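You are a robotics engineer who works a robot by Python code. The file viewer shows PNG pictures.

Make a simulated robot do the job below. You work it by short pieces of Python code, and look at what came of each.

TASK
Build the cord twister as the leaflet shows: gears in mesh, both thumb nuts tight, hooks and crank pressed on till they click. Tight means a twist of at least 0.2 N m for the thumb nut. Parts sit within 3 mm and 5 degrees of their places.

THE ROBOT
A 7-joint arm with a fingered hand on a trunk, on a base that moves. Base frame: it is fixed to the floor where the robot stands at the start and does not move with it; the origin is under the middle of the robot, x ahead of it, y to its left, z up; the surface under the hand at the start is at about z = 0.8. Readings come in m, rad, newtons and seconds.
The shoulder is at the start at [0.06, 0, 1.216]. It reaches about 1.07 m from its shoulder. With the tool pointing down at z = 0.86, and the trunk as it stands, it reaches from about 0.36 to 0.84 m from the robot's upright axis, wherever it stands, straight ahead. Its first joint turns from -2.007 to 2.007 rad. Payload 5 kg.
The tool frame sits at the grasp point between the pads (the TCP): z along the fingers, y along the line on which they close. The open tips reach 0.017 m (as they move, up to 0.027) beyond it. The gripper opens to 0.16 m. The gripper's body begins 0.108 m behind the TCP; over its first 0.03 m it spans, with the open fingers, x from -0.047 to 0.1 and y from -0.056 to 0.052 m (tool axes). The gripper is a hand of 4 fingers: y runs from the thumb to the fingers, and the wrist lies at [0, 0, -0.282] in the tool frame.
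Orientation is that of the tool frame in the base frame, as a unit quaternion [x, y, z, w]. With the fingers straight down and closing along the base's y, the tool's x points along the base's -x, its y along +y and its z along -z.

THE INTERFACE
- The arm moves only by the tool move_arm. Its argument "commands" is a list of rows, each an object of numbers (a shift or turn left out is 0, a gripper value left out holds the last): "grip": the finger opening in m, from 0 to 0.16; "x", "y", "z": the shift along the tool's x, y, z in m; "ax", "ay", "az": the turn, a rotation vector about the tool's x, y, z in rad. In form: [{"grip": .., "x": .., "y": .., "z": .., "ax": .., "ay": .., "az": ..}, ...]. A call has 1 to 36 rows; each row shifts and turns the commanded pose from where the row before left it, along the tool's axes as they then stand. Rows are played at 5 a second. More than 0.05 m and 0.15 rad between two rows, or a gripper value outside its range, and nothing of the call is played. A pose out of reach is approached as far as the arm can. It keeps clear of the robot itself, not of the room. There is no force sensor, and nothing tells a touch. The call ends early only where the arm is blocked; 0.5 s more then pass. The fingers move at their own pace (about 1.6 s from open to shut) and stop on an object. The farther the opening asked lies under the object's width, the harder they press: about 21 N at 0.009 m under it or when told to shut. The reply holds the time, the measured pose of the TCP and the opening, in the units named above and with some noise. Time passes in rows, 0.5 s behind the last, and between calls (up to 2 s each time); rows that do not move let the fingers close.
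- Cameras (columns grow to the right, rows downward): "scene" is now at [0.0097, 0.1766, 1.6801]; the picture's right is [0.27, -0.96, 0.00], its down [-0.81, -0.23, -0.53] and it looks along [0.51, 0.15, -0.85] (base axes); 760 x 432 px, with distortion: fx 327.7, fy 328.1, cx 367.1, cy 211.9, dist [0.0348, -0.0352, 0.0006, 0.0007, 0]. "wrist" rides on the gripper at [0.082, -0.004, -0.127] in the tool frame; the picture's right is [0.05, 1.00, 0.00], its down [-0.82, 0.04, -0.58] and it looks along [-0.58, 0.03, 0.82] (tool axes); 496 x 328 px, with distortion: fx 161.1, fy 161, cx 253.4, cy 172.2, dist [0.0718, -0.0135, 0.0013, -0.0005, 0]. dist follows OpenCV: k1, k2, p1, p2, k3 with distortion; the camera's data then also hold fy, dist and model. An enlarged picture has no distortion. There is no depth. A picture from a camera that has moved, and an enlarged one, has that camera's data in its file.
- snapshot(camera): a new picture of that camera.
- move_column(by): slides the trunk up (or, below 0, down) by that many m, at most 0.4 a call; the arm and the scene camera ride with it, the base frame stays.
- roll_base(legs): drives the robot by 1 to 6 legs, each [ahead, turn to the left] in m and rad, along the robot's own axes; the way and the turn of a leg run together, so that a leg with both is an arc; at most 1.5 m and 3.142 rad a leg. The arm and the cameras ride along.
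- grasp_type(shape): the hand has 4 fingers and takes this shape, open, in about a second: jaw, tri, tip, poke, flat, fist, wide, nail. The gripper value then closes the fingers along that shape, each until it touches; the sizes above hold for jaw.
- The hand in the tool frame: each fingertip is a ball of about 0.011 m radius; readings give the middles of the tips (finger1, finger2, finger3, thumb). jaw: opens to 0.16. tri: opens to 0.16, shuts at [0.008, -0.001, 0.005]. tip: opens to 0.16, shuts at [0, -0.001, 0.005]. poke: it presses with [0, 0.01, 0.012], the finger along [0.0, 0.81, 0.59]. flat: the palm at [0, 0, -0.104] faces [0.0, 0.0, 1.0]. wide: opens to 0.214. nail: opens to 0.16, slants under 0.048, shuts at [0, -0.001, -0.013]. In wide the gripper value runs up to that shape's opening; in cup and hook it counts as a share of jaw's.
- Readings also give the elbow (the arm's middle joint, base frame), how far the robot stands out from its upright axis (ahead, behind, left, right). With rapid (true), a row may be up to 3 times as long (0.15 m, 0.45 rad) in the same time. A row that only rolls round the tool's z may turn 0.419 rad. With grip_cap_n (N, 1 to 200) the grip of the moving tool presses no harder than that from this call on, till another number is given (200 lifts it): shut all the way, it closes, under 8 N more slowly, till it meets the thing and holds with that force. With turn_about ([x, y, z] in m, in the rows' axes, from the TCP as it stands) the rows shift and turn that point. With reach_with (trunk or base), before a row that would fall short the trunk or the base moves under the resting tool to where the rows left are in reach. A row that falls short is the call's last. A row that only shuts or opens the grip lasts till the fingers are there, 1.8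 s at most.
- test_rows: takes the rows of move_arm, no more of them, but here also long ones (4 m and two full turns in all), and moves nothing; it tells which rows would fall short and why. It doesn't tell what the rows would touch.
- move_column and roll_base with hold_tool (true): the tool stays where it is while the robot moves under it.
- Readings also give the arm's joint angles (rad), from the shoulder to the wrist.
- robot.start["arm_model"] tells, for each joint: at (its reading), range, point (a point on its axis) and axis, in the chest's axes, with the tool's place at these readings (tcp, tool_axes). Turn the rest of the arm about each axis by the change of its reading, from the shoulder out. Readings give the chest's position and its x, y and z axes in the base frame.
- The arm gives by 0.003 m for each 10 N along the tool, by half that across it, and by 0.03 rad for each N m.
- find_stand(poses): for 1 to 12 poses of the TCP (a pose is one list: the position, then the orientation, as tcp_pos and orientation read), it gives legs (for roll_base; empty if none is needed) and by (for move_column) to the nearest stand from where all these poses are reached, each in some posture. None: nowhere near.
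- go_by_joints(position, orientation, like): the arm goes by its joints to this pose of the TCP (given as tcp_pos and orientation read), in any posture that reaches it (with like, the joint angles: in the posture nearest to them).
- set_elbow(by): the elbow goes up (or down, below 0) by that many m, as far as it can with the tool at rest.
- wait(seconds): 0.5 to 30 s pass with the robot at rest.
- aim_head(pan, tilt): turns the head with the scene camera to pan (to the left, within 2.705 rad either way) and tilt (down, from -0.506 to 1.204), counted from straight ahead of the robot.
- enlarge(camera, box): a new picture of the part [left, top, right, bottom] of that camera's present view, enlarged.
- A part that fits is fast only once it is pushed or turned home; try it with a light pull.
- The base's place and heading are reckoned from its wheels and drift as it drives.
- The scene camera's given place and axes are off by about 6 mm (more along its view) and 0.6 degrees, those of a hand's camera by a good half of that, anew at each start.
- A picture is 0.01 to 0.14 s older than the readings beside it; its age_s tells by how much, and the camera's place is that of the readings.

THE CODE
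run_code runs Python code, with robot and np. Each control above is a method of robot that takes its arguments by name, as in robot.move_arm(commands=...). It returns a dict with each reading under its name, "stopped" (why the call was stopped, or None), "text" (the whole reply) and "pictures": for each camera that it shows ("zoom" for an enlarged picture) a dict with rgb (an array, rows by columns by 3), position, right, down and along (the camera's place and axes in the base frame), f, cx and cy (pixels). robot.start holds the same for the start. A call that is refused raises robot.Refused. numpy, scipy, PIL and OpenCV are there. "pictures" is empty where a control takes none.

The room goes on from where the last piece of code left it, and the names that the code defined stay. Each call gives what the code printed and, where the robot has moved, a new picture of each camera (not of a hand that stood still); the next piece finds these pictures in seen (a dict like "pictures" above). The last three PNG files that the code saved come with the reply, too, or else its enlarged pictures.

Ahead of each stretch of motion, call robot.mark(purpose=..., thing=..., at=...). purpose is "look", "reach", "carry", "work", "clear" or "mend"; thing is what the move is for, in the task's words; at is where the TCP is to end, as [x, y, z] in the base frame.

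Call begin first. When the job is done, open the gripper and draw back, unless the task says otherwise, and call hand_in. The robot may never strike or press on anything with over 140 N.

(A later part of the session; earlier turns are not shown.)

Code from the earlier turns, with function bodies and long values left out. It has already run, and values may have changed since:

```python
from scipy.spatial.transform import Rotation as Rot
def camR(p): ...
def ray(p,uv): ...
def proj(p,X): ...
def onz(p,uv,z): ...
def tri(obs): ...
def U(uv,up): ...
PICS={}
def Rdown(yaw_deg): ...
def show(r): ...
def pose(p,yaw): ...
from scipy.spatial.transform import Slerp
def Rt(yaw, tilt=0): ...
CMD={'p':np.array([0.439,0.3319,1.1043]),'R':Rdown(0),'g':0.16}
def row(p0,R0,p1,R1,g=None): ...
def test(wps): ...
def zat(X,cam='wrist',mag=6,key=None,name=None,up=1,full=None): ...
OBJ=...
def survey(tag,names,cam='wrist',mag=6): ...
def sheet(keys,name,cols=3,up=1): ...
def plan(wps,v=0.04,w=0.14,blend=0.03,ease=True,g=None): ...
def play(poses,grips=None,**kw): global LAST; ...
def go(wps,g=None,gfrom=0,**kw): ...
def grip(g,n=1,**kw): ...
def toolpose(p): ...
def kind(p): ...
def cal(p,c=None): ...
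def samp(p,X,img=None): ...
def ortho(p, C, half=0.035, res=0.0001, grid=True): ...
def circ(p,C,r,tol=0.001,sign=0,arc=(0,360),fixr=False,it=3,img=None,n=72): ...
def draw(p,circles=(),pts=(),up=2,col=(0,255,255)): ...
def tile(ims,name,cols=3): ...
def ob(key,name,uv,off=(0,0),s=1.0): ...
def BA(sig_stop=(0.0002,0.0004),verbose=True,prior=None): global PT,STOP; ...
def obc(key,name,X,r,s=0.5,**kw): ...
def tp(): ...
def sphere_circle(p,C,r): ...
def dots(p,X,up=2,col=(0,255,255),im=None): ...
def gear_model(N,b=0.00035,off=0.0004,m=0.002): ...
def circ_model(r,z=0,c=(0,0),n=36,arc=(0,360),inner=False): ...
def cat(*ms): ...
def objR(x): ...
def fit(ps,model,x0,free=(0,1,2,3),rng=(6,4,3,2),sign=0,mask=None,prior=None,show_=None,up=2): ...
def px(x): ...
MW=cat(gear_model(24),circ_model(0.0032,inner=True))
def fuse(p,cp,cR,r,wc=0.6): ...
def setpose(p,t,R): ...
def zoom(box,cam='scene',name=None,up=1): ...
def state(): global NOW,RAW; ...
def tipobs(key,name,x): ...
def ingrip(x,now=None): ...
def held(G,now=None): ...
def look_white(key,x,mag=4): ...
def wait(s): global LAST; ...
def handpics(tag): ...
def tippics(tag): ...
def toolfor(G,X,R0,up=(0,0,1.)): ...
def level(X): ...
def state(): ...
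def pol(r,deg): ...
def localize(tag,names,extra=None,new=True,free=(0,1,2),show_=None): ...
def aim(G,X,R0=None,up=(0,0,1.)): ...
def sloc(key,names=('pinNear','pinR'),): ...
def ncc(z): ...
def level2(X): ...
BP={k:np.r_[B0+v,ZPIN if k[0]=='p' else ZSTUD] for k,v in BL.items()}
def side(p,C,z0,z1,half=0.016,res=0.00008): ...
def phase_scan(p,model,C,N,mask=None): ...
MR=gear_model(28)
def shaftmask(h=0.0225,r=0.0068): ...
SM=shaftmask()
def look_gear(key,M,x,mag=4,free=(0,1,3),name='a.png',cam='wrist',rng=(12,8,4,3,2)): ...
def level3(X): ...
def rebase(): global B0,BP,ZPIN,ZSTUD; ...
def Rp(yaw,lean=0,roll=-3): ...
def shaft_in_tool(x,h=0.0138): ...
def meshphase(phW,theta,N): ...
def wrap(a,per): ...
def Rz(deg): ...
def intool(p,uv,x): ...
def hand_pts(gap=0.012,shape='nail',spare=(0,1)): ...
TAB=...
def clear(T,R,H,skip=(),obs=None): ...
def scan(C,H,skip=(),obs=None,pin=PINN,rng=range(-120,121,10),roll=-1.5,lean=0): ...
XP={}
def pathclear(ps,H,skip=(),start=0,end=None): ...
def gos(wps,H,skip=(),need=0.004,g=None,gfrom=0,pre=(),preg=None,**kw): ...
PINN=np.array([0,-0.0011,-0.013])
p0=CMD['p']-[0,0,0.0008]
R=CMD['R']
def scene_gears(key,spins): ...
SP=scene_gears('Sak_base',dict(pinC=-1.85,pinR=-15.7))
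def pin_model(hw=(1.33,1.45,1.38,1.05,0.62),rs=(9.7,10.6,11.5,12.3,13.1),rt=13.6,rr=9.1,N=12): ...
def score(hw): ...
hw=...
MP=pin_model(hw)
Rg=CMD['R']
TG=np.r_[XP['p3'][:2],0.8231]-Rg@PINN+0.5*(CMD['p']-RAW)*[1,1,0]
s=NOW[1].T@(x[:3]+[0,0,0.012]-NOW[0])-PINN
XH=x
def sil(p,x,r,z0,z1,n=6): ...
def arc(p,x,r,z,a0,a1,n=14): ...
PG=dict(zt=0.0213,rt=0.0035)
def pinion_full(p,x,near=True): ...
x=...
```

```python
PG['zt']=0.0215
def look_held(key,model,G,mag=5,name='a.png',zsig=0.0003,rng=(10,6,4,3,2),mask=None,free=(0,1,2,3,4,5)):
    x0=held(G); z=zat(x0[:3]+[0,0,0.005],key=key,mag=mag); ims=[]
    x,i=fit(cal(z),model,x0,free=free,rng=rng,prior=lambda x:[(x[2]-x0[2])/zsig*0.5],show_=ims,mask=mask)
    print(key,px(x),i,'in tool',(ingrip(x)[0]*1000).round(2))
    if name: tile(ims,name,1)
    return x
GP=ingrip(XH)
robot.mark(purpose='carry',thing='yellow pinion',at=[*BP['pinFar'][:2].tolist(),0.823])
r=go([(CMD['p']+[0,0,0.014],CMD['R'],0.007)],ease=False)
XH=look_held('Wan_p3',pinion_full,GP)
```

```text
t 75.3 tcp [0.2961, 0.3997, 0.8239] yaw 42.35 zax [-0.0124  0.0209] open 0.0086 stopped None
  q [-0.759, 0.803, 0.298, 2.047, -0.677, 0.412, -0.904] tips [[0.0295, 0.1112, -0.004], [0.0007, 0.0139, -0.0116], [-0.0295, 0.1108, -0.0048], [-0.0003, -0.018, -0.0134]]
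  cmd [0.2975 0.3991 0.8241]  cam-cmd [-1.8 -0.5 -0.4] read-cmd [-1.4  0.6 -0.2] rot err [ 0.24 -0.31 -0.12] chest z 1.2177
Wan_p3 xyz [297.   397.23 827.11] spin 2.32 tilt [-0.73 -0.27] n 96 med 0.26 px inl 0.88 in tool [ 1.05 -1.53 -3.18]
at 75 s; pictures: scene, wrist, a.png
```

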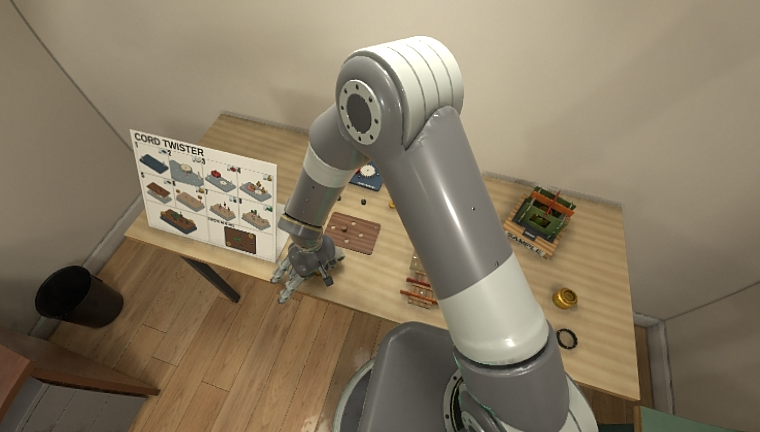

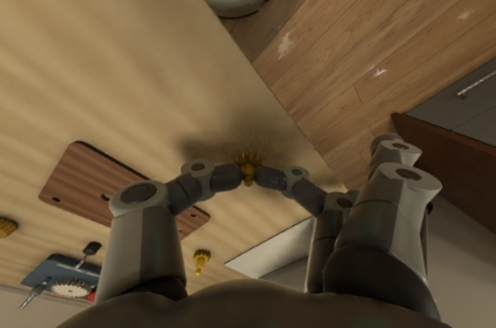

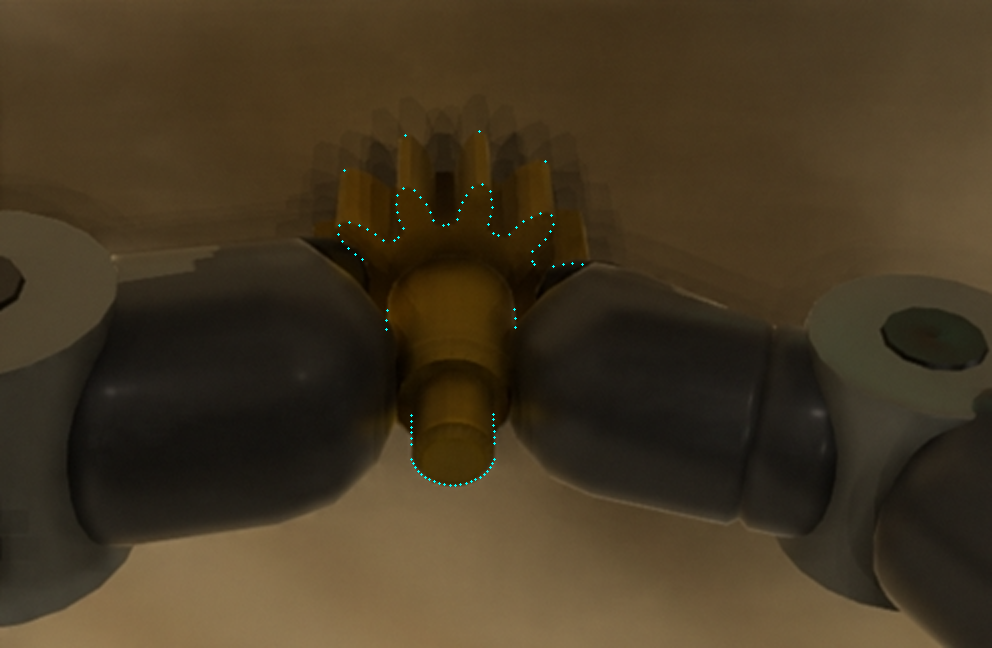

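```python
XH=look_held('Wan_p3',pinion_full,GP,zsig=0.00003,name=None); GP=ingrip(XH)
def place_pose(G,X,N,want,yaw0):
    T,R=toolfor(G,X,Rp(yaw0,0,-1.5)); dy=wrap(want-np.degrees(held(G,(T,R))[3]),360/N); print('yaw',yaw0+dy)
    return toolfor(G,X,Rz(dy)@R)
PHW=SP['pinC']
T,R=place_pose(GP,np.r_[BP['pinFar'][:2],0.8385],12,meshphase(PHW,24,12),-20)
print(clear(T-[0,0,0.0145],R,hand_pts(0.016),skip=('p3',)))
TAB.pop('p3')
r=gos([((0.31,0.385,0.872),CMD['R'],0.025),((0.52,0.345,0.885),Rp(8,0,-1.5)),(np.r_[T[:2],0.874],R,0.03),(T+[0,0,0.008],R,0.012),(T,R,0.005)],hand_pts(0.01,spare=(1,)),blend=0.02)
ims=[]; d=localize('ao',['pinNear','pinEnd','stud1'],show_=ims); tile(ims,'b.png')
XH=look_held('Wao_p3',pinion_full,GP,zsig=0.00003); print('gear off the pin',(XH[:3]-d-BP['pinFar'])*1000)
z=zat(OBJ['base'],cam='scene',key='Sao_base',name='c.png',up=1.5)
```

```text
Wan_p3 xyz [297.39 397.66 825.96] spin 2.55 tilt [-1.52  0.68] n 96 med 0.35 px inl 0.89 in tool [ 0.47 -1.5  -2.02]
yaw -19.549357391471062
(np.float64(0.006585553152023698), 'stud2')
clearance 10.7 mm to stud2 at row 18 of 19
t 79.4 tcp [0.7161, 0.378, 0.8353] yaw -19.31 zax [0.0398 0.0196] open 0.0085 stopped None
  q [-0.456, 1.314, 0.171, 0.787, -0.52, 1.182, -0.96] tips [[0.0295, 0.1112, -0.004], [0.0007, 0.0139, -0.0116], [-0.0297, 0.1096, -0.0042], [-0.0003, -0.018, -0.0134]]
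  cmd [0.7169 0.3774 0.8366]  cam-cmd [ 0.5  0.1 -1.1] read-cmd [-0.8  0.6 -1.3] rot err [-0.28 -0.    0.27] chest z 1.2177
base seen shifted by mm [ 0.136  -0.05    0.5625] n 72 med 0.42 px inl 0.81
Wao_p3 xyz [715.93 376.28 837.92] spin -59.35 tilt [-0.13  0.01] n 96 med 0.36 px inl 0.80 in tool [ 0.36 -1.44 -2.02]
gear off the pin [-0.0753  0.2544 16.0034]
at 79 s; pictures: scene, wrist, b.png, a.png, c.png
```

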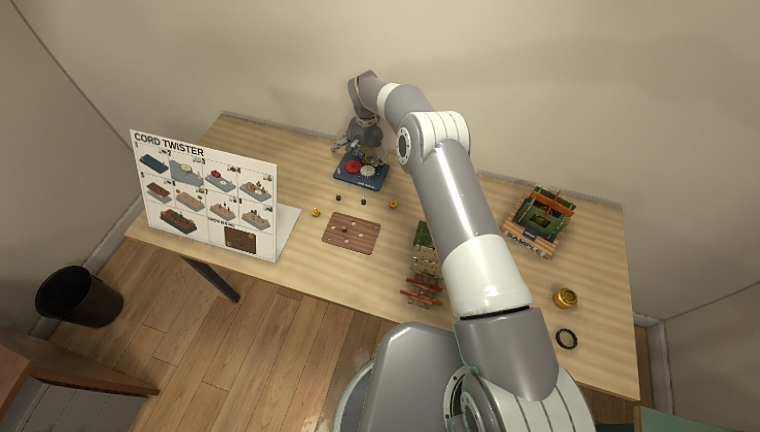

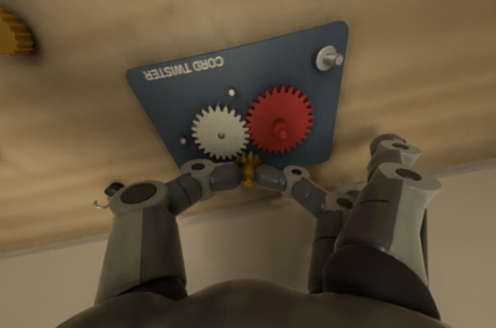

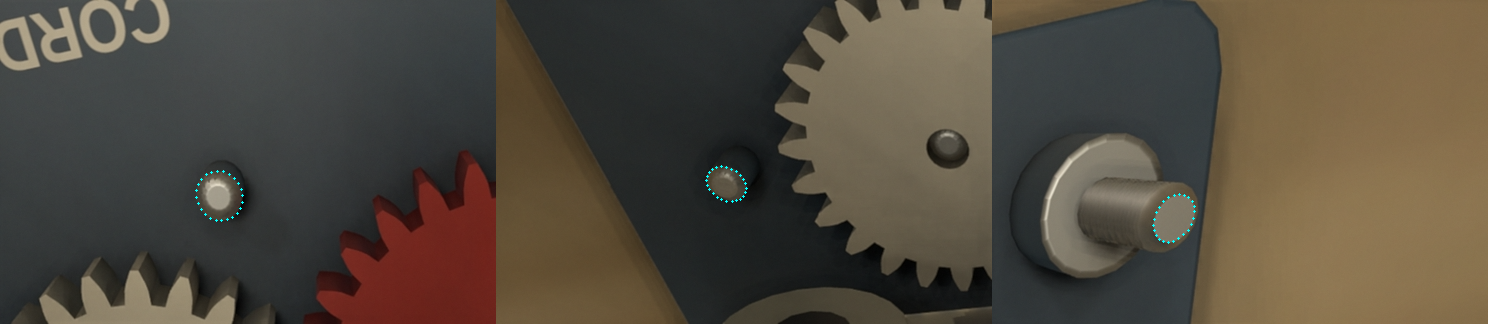

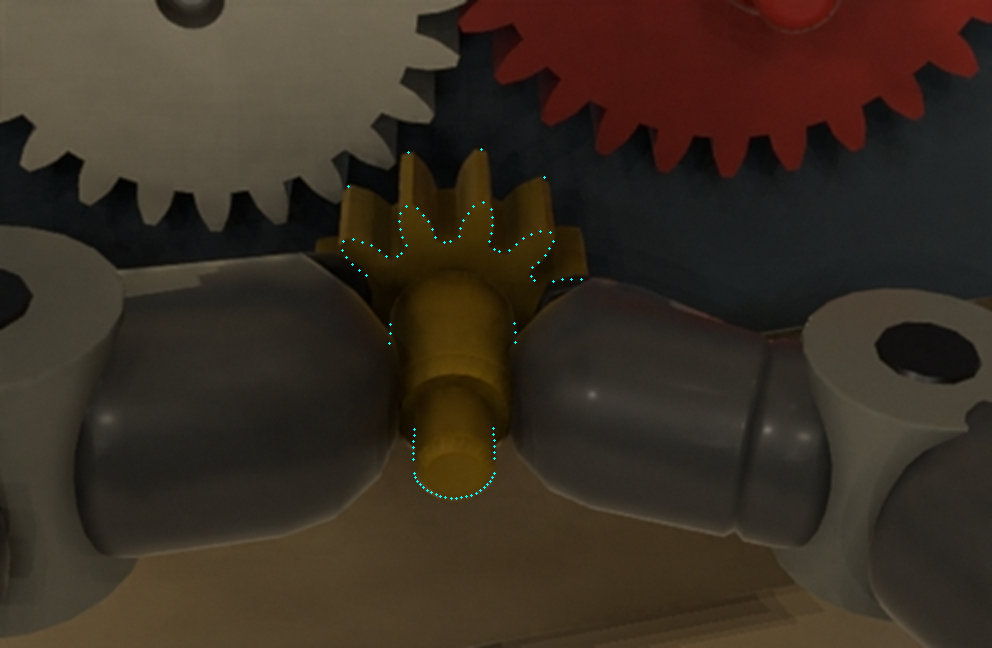

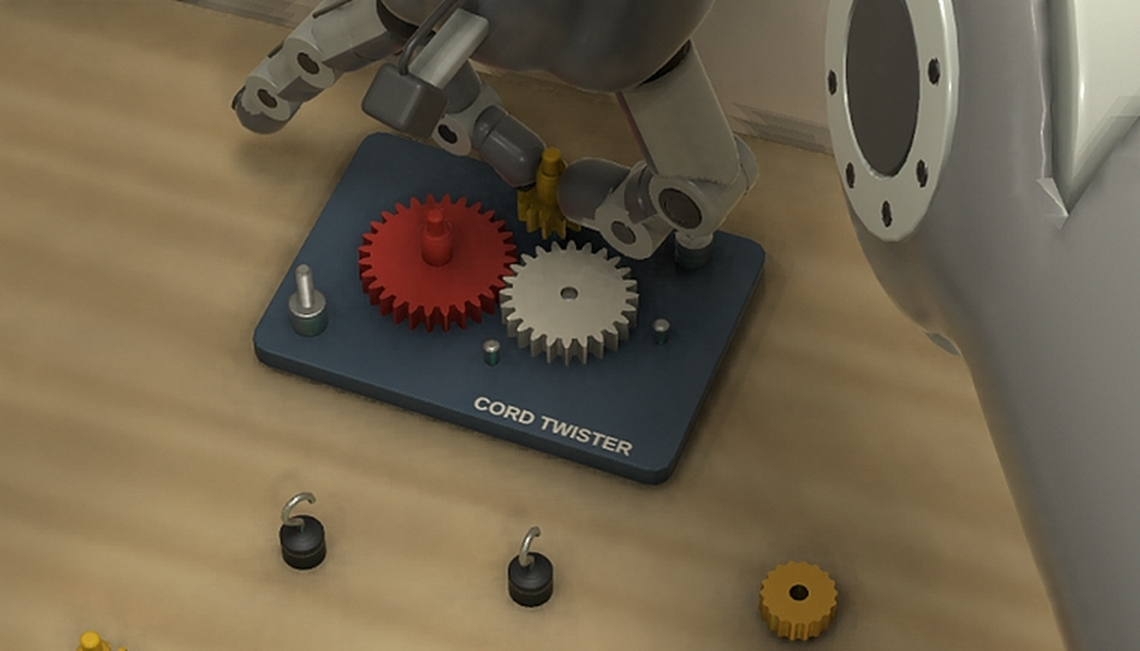

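```python
def insert(tag,pin,G,off,refs,left=0.0007):
    p0=CMD['p']-np.r_[off[:2],0]; R=CMD['R']; D=off[2]-0.0024-left
    r=play([(p0-[0,0,dz*D],R) for dz in (0.15,0.3,0.42,0.54,0.69,0.85,1)])
    d=localize(tag,refs)
    x=look_held('W%s_held'%tag,pinion_full,G,zsig=0.00003); o=x[:3]-d-BP[pin]; print('gear off the pin',o*1000)
    z=zat(OBJ['base'],cam='scene',key='S%s_base'%tag,name='c.png',up=1.5)
    return x,o
XH,o=insert('ap','pinFar',GP,XH[:3]-d-BP['pinFar'],['pinNear','pinEnd','stud1'])
```

```text
t 81.1 tcp [0.7154, 0.3768, 0.8232] yaw -19.31 zax [0.0398 0.0196] open 0.0085 stopped None
  q [-0.456, 1.335, 0.171, 0.777, -0.518, 1.168, -0.956] tips [[0.0295, 0.1112, -0.004], [0.0007, 0.0139, -0.0116], [-0.0297, 0.1096, -0.0042], [-0.0003, -0.018, -0.0134]]
  cmd [0.717  0.3771 0.8237]  cam-cmd [-0.4  0.6  0.4] read-cmd [-1.6 -0.3 -0.5] rot err [-0.25 -0.09  0.21] chest z 1.2177
base seen shifted by mm [ 0.0106  0.2857 -0.1734] n 72 med 0.59 px inl 0.64
Wap_held xyz [715.25 375.95 825.6 ] spin -60.10 tilt [0.32 2.  ] n 96 med 0.27 px inl 0.80 in tool [ 0.68 -1.53 -2.03]
gear off the pin [-0.6279 -0.412   4.4161]
at 81 s; pictures: scene, wrist, a.png, c.png
```

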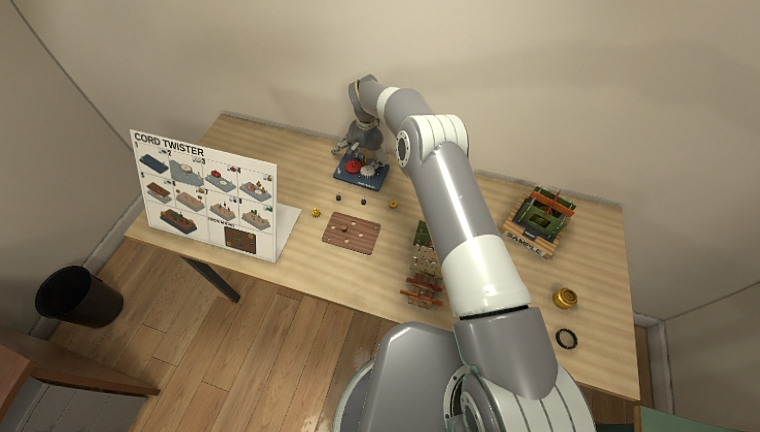

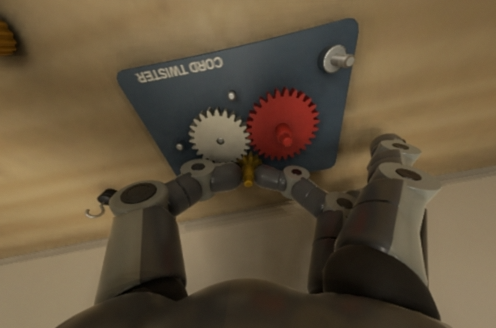

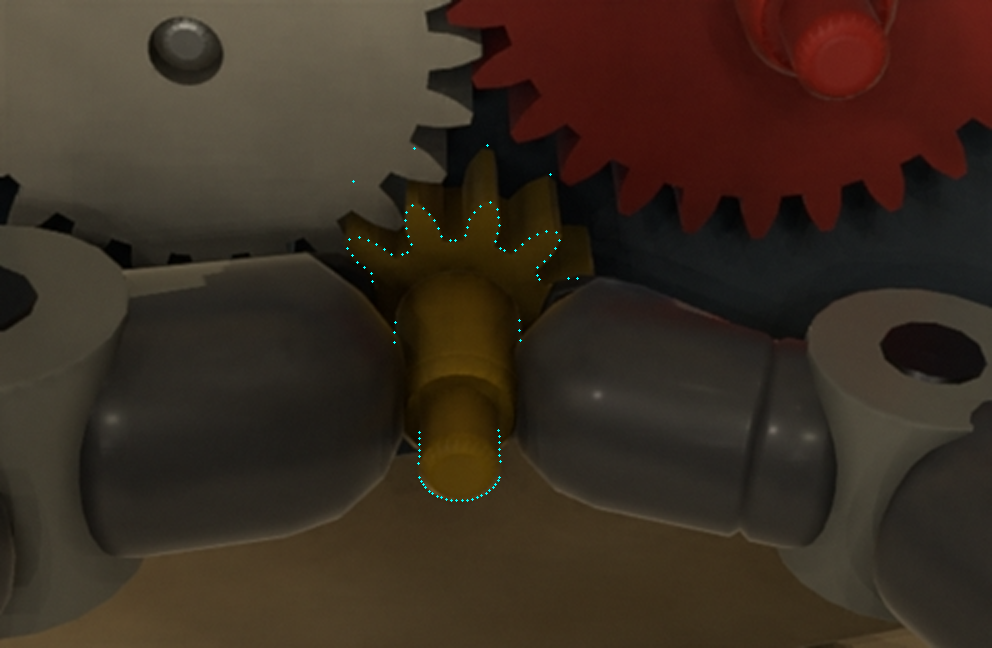

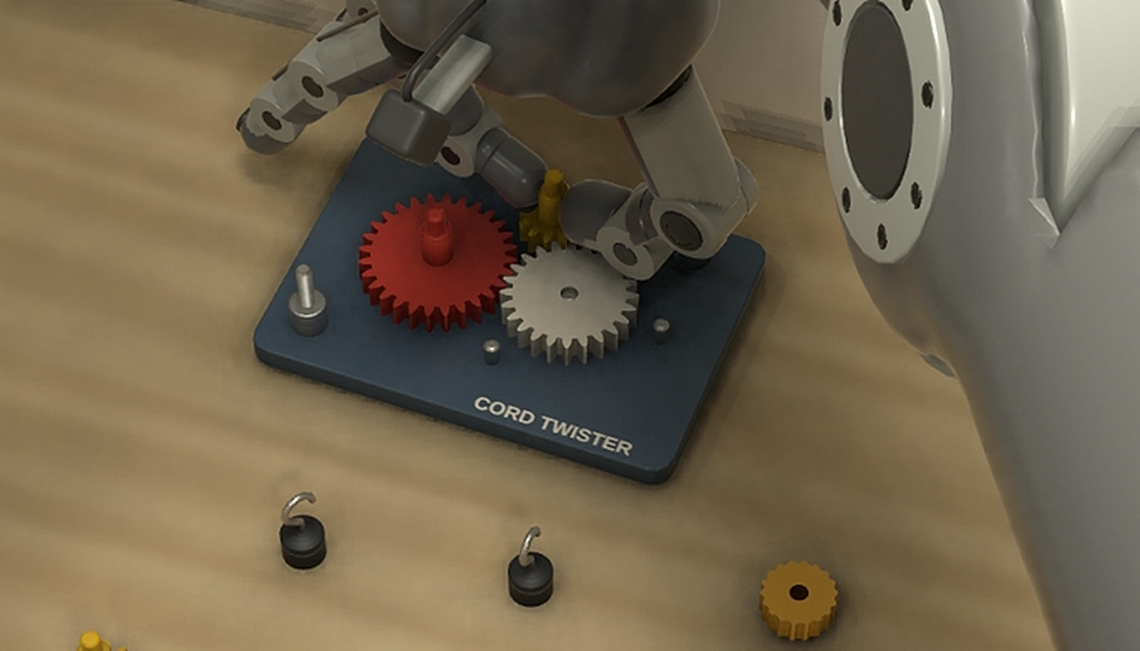

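```python
def release(thing,down=0.001,g=0.018):
    p0=CMD['p']-[0,0,down]; R=CMD['R']
    robot.mark(purpose='clear',thing=thing,at=(p0+[0,0,0.05]).tolist())
    play([(p0,R),(p0,R),(p0+[0,0,0.001],R)],[None,g,g],grip_cap_n=20); return p0,R
Rg=Rp(82,6,-1.5); TG=np.r_[XP['p1'][:2],0.8230]-Rg@PINN
p0,R=release('yellow pinion',0.0012)
robot.mark(purpose='reach',thing='yellow pinion',at=TG.tolist())
r=gos([(p0+[-0.001,0,0.055],R,0.016),((0.62,0.42,0.885),Rp(25,3,-1.5)),((0.50,0.462,0.875),Rg),(TG+[0,0,0.032],Rg,0.02)],hand_pts(0.018,spare=(0,)),blend=0.025)
TAB['pinFar']=(*BP['pinFar'][:2],.006,.846)
XP['p1']=look_gear('Waq_p1',MP,XP['p1'],mag=5)
z=zat(OBJ['base'],cam='scene',key='Saq_base',name='c.png',up=1.5)
```

```text
t 82.8 tcp [0.7149, 0.3769, 0.8231] yaw -19.19 zax [0.0421 0.0212] open 0.0176 stopped None
  q [-0.456, 1.332, 0.171, 0.782, -0.518, 1.162, -0.953] tips [[0.0298, 0.1237, -0.0141], [-0.0001, 0.0191, -0.012], [-0.0302, 0.1229, -0.014], [-0.0002, -0.0217, -0.014]]
  cmd [0.717  0.3771 0.8235]  cam-cmd [-0.6 -0.5 -0.1] read-cmd [-2.1 -0.2 -0.4] rot err [-0.21 -0.1   0.3 ] chest z 1.2177
clearance 6.6 mm to stud2 at row 0 of 19
t 87.1 tcp [0.4851, 0.477, 0.8421] yaw 82.29 zax [-0.0151  0.1115] open 0.0177 stopped None
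  q [-0.45, 1.052, 0.527, 1.494, -0.799, 0.792, -2.026] tips [[0.0294, 0.1242, -0.0146], [-0.0001, 0.0191, -0.012], [-0.0305, 0.1241, -0.0157], [-0.0002, -0.0217, -0.014]]
  cmd [0.4857 0.4776 0.8421]  cam-cmd [-1.3 -0.8 -0.8] read-cmd [-0.6 -0.6 -0. ] rot err [0.24 0.11 0.16] chest z 1.2177
Waq_p1 xyz [486.78 475.71 811.3 ] spin 7.41 tilt [0. 0.] n 121 med 0.27 px inl 0.94 in tool [ 4.54 -2.61 30.24]
at 87 s; pictures: scene, wrist, a.png, c.png
```

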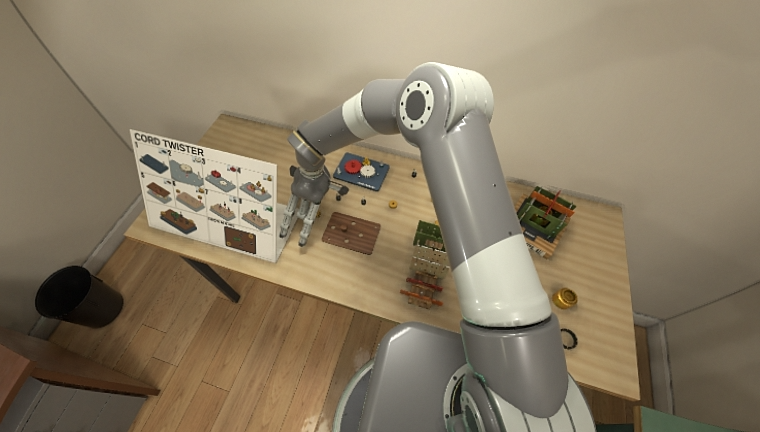

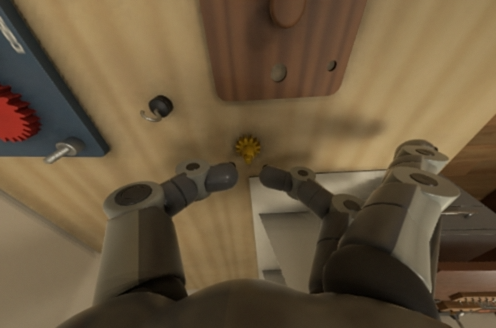

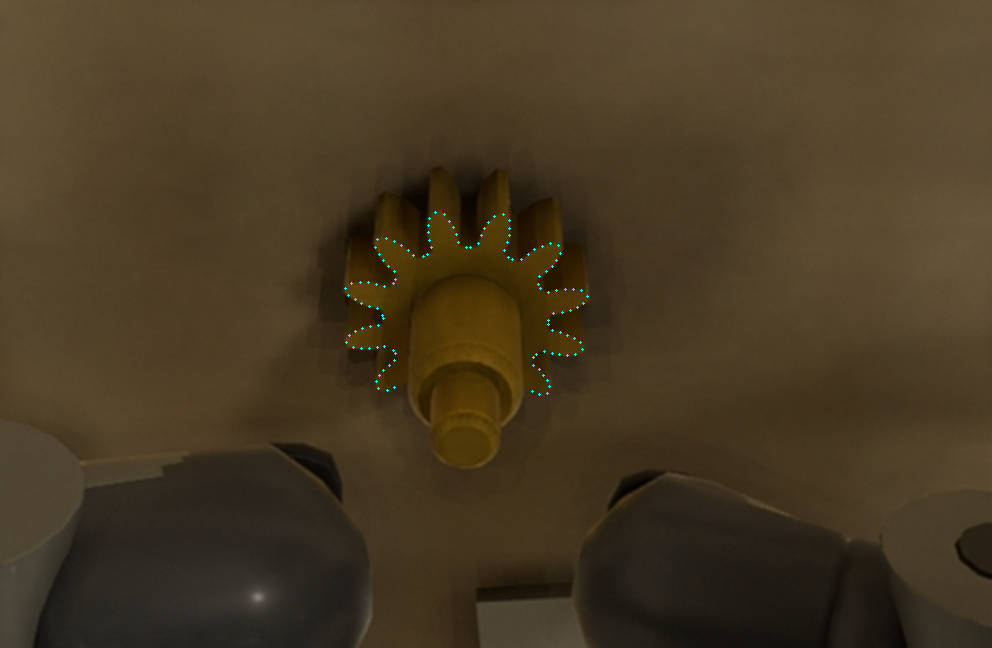

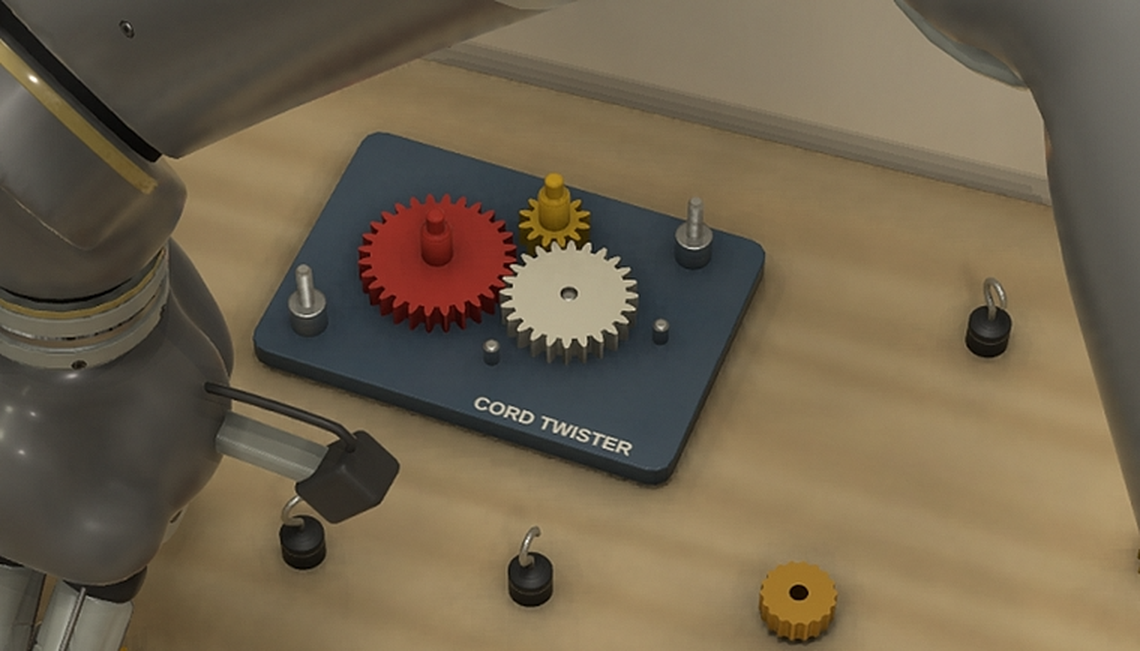

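```python
SP=scene_gears('Saq_base',dict(pinC=SP['pinC'],pinR=-16,pinFar=0))
OBJ.update(hook1=(0.5606,0.4258,0.82),hook2=(0.5665,0.3437,0.82),hook3=(0.7193,0.2087,0.82),knob=(0.4545,0.3728,0.818),h_end=PT['h_end'],h_s1=PT['h_s1'],h_far=PT['h_far'])
survey('Waq',['hook1','knob','h_end','h_s1','stud1'])
sheet(['Waq_'+n for n in ['hook1','knob','h_end','h_s1','stud1']],'c.png')
def pick_pinion(tag,x0,zb=0.8231):
    Rg=CMD['R']; TG=np.r_[x0[:2],zb]-Rg@PINN+0.7*(CMD['p']-RAW)*[1,1,0]+0.7*(RAW-NOW[0])*[1,1,0]*0
    TG=np.r_[x0[:2],zb]-Rg@PINN+(CMD['p']-NOW[0])*[1,1,0]
    r=go([(TG+[0,0,0.005],Rg,0.012),(TG,Rg,0.003)],blend=0.002)
    x=look_gear('W%s1_p'%tag,MP,x0,mag=5,name='b.png'); shaft_in_tool(x,0.012)
    s=NOW[1].T@(x[:3]+[0,0,0.012]-NOW[0])-PINN
    if not(abs(s[0])<0.0013 and abs(s[1])<0.002): print('not centred'); return x,None
    r=grip(0.0,n=3,grip_cap_n=3)
    x=look_gear('W%s2_p'%tag,MP,x,mag=5,name=None); shaft_in_tool(x,0.012); G=ingrip(x)
    if r['opening']>0.012: return x,None
    robot.mark(purpose='carry',thing='yellow pinion',at=DEST)
    r=go([(CMD['p']+[0,0,0.014],CMD['R'],0.007)],ease=False)
    x=look_held('W%s3_p'%tag,pinion_full,G,zsig=0.00003); return x,ingrip(x)
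DEST=[*BP['pinEnd'][:2].tolist(),0.823]
XH,GP=pick_pinion('ar',XP['p1'],0.8228)
```

```text
pinC off [0.33 0.11] spin -1.81 tilt [ 0.1 -0.1] n 300 med 0.16 px inl 0.99
pinR off [0.11 0.42] spin -16.10 tilt [ 0.1 -0. ] n 307 med 0.17 px inl 0.96
pinFar off [0.14 0.07] spin -0.86 tilt [ 0.2 -0.7] n 120 med 0.12 px inl 0.91
t 88.5 tcp [0.4853, 0.477, 0.8091] yaw 82.29 zax [-0.0151  0.1115] open 0.0177 stopped None
  q [-0.466, 1.112, 0.504, 1.468, -0.812, 0.749, -2.005] tips [[0.0294, 0.1242, -0.0146], [-0.0001, 0.0191, -0.012], [-0.0305, 0.1241, -0.0157], [-0.0002, -0.0217, -0.014]]
  cmd [0.486  0.4776 0.8099]  cam-cmd [-0.3 -1.3 -2. ] read-cmd [-0.7 -0.6 -0.8] rot err [0.27 0.08 0.16] chest z 1.2177
War1_p xyz [487.24 474.98 811.3 ] spin 7.32 tilt [0. 0.] n 107 med 0.25 px inl 0.90 in tool [ 1.69 -1.69 -2.34]
shaft at ball height in tool [  0.41  -1.36 -14.27]
t 89.9 tcp [0.4852, 0.477, 0.8092] yaw 82.29 zax [-0.0151  0.1115] open 0.0086 stopped None
  q [-0.466, 1.112, 0.504, 1.468, -0.812, 0.749, -2.005] tips [[0.0308, 0.1124, -0.0046], [0.0003, 0.0147, -0.0115], [-0.0295, 0.1121, -0.0052], [-0.0002, -0.0177, -0.0146]]
  cmd [0.486  0.4776 0.8099]  cam-cmd [-0.4 -1.3 -1.9] read-cmd [-0.8 -0.6 -0.7] rot err [0.28 0.08 0.15] chest z 1.2177
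War2_p xyz [487.27 475.06 811.3 ] spin 8.62 tilt [0. 0.] n 72 med 0.34 px inl 0.88 in tool [ 1.62 -1.75 -2.28]
shaft at ball height in tool [  0.34  -1.42 -14.21]
t 90.8 tcp [0.4843, 0.4767, 0.8229] yaw 82.29 zax [-0.0151  0.1115] open 0.0086 stopped None
  q [-0.457, 1.086, 0.515, 1.482, -0.806, 0.766, -2.012] tips [[0.0297, 0.1101, -0.0039], [0.0003, 0.0147, -0.0115], [-0.0299, 0.1115, -0.004], [-0.0002, -0.0177, -0.0146]]
  cmd [0.486  0.4776 0.8239]  cam-cmd [-0.4 -0.3 -0.2] read-cmd [-1.7 -0.9 -1. ] rot err [0.26 0.1  0.13] chest z 1.2177
War3_p xyz [486.93 475.1  825.65] spin 8.84 tilt [-1.42 -0.32] n 89 med 0.33 px inl 0.83 in tool [ 1.75 -1.67 -2.3 ]
at 91 s; pictures: scene, wrist, c.png, b.png, a.png
```

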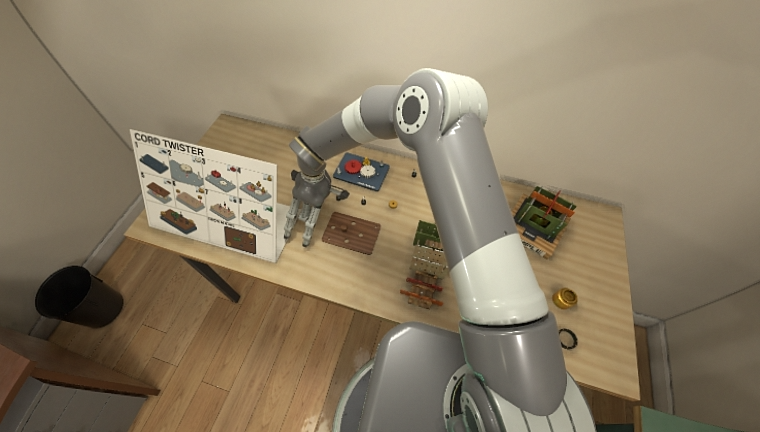

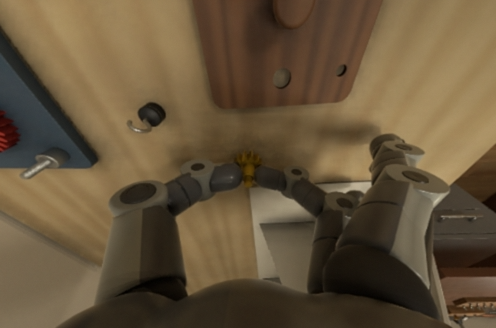

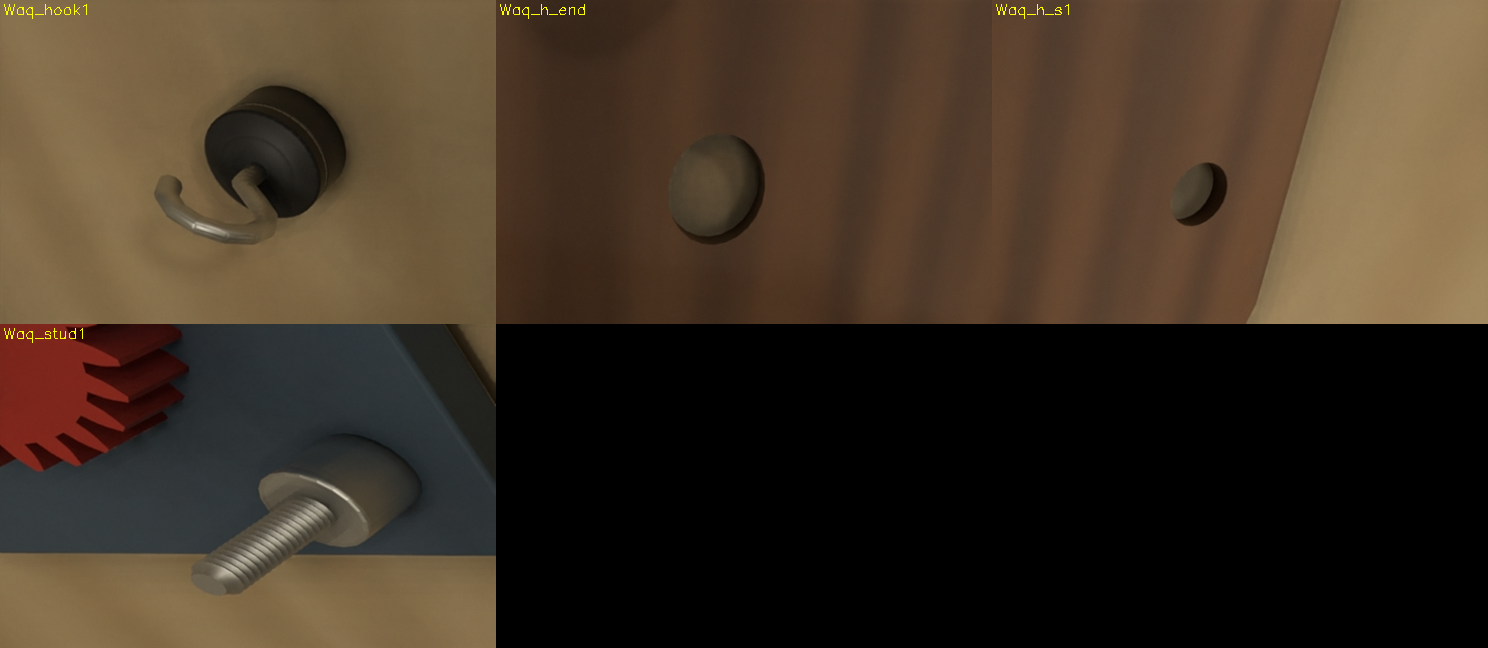

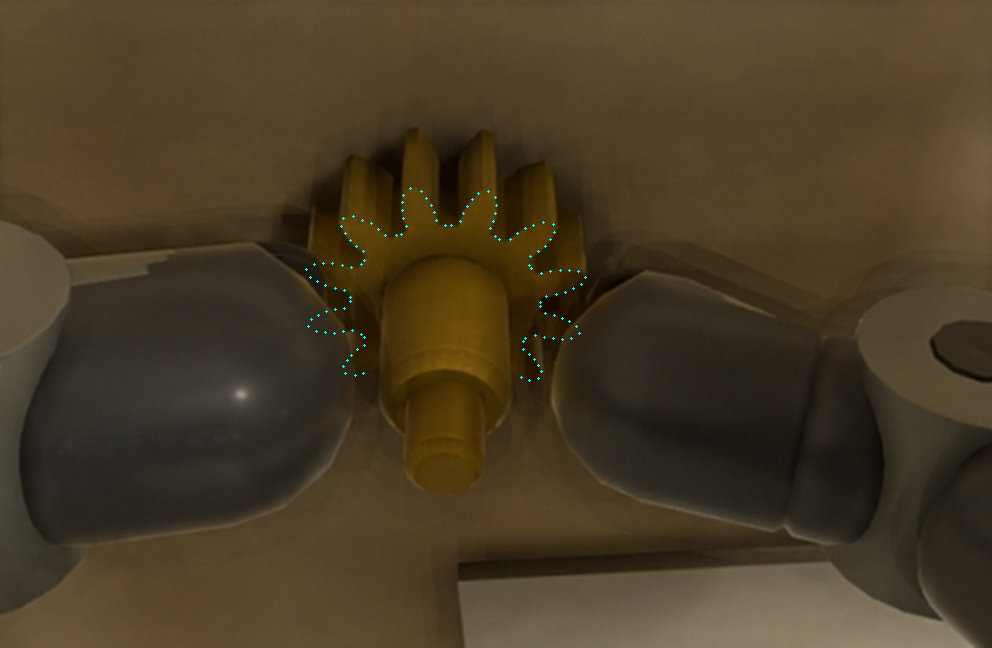

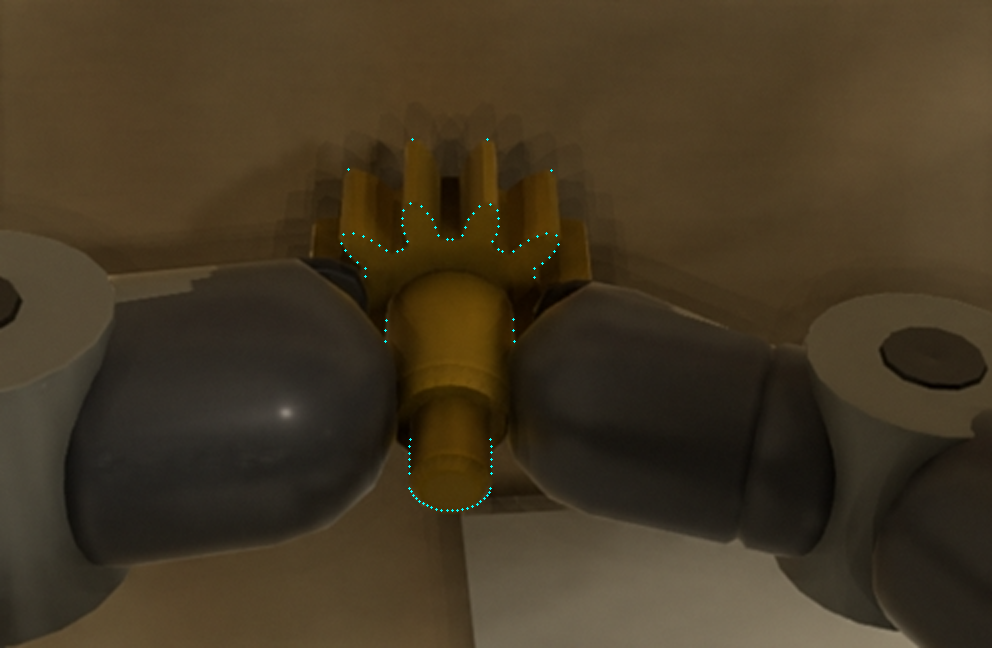

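```python
TAB.pop('p1'); PHW=SP['pinC']
T,R=place_pose(GP,np.r_[BP['pinEnd'][:2],0.8385],12,meshphase(PHW,264,12),45)
print(clear(T-[0,0,0.0145],R,hand_pts(0.018)))
r=gos([((0.495,0.462,0.874),CMD['R'],0.025),((0.60,0.385,0.882),Rp(60,5,-1.5)),(np.r_[T[:2],0.874],R,0.03),(T+[0,0,0.008],R,0.012),(T,R,0.005)],hand_pts(0.01,spare=(1,)),blend=0.02)
survey('Was',['stud1','stud2','pinNear','nut1','hook2','hook3'])
sheet(['Was_'+n for n in ['stud1','stud2','pinNear','nut1','hook2','hook3']],'b.png')
XH=look_held('Was_p',pinion_full,GP,zsig=0.00003)
z=zat(OBJ['base'],cam='scene',key='Sas_base',name='c.png',up=1.5)
```

```text
yaw 43.87144851785172
(np.float64(0.012017826538847049), 'hook1')
clearance 14.8 mm to stud2 at row 13 of 14
t 93.8 tcp [0.6786, 0.3278, 0.8356] yaw 44.15 zax [0.0737 0.1159] open 0.0086 stopped None
  q [-0.211, 1.127, 0.412, 1.272, -0.667, 0.827, -1.845] tips [[0.0297, 0.1101, -0.0039], [0.0003, 0.0147, -0.0115], [-0.0299, 0.1115, -0.004], [-0.0002, -0.0177, -0.0146]]
  cmd [0.6791 0.3277 0.8365]  cam-cmd [ 0.8  0.1 -1.5] read-cmd [-0.5  0.1 -0.9] rot err [ 0.   -0.33  0.17] chest z 1.2177
Was_p xyz [678.87 325.11 837.9 ] spin -28.89 tilt [-0.52  0.54] n 93 med 0.24 px inl 0.88 in tool [ 1.77 -1.66 -2.31]
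at 94 s; pictures: scene, wrist, b.png, a.png, c.png
```

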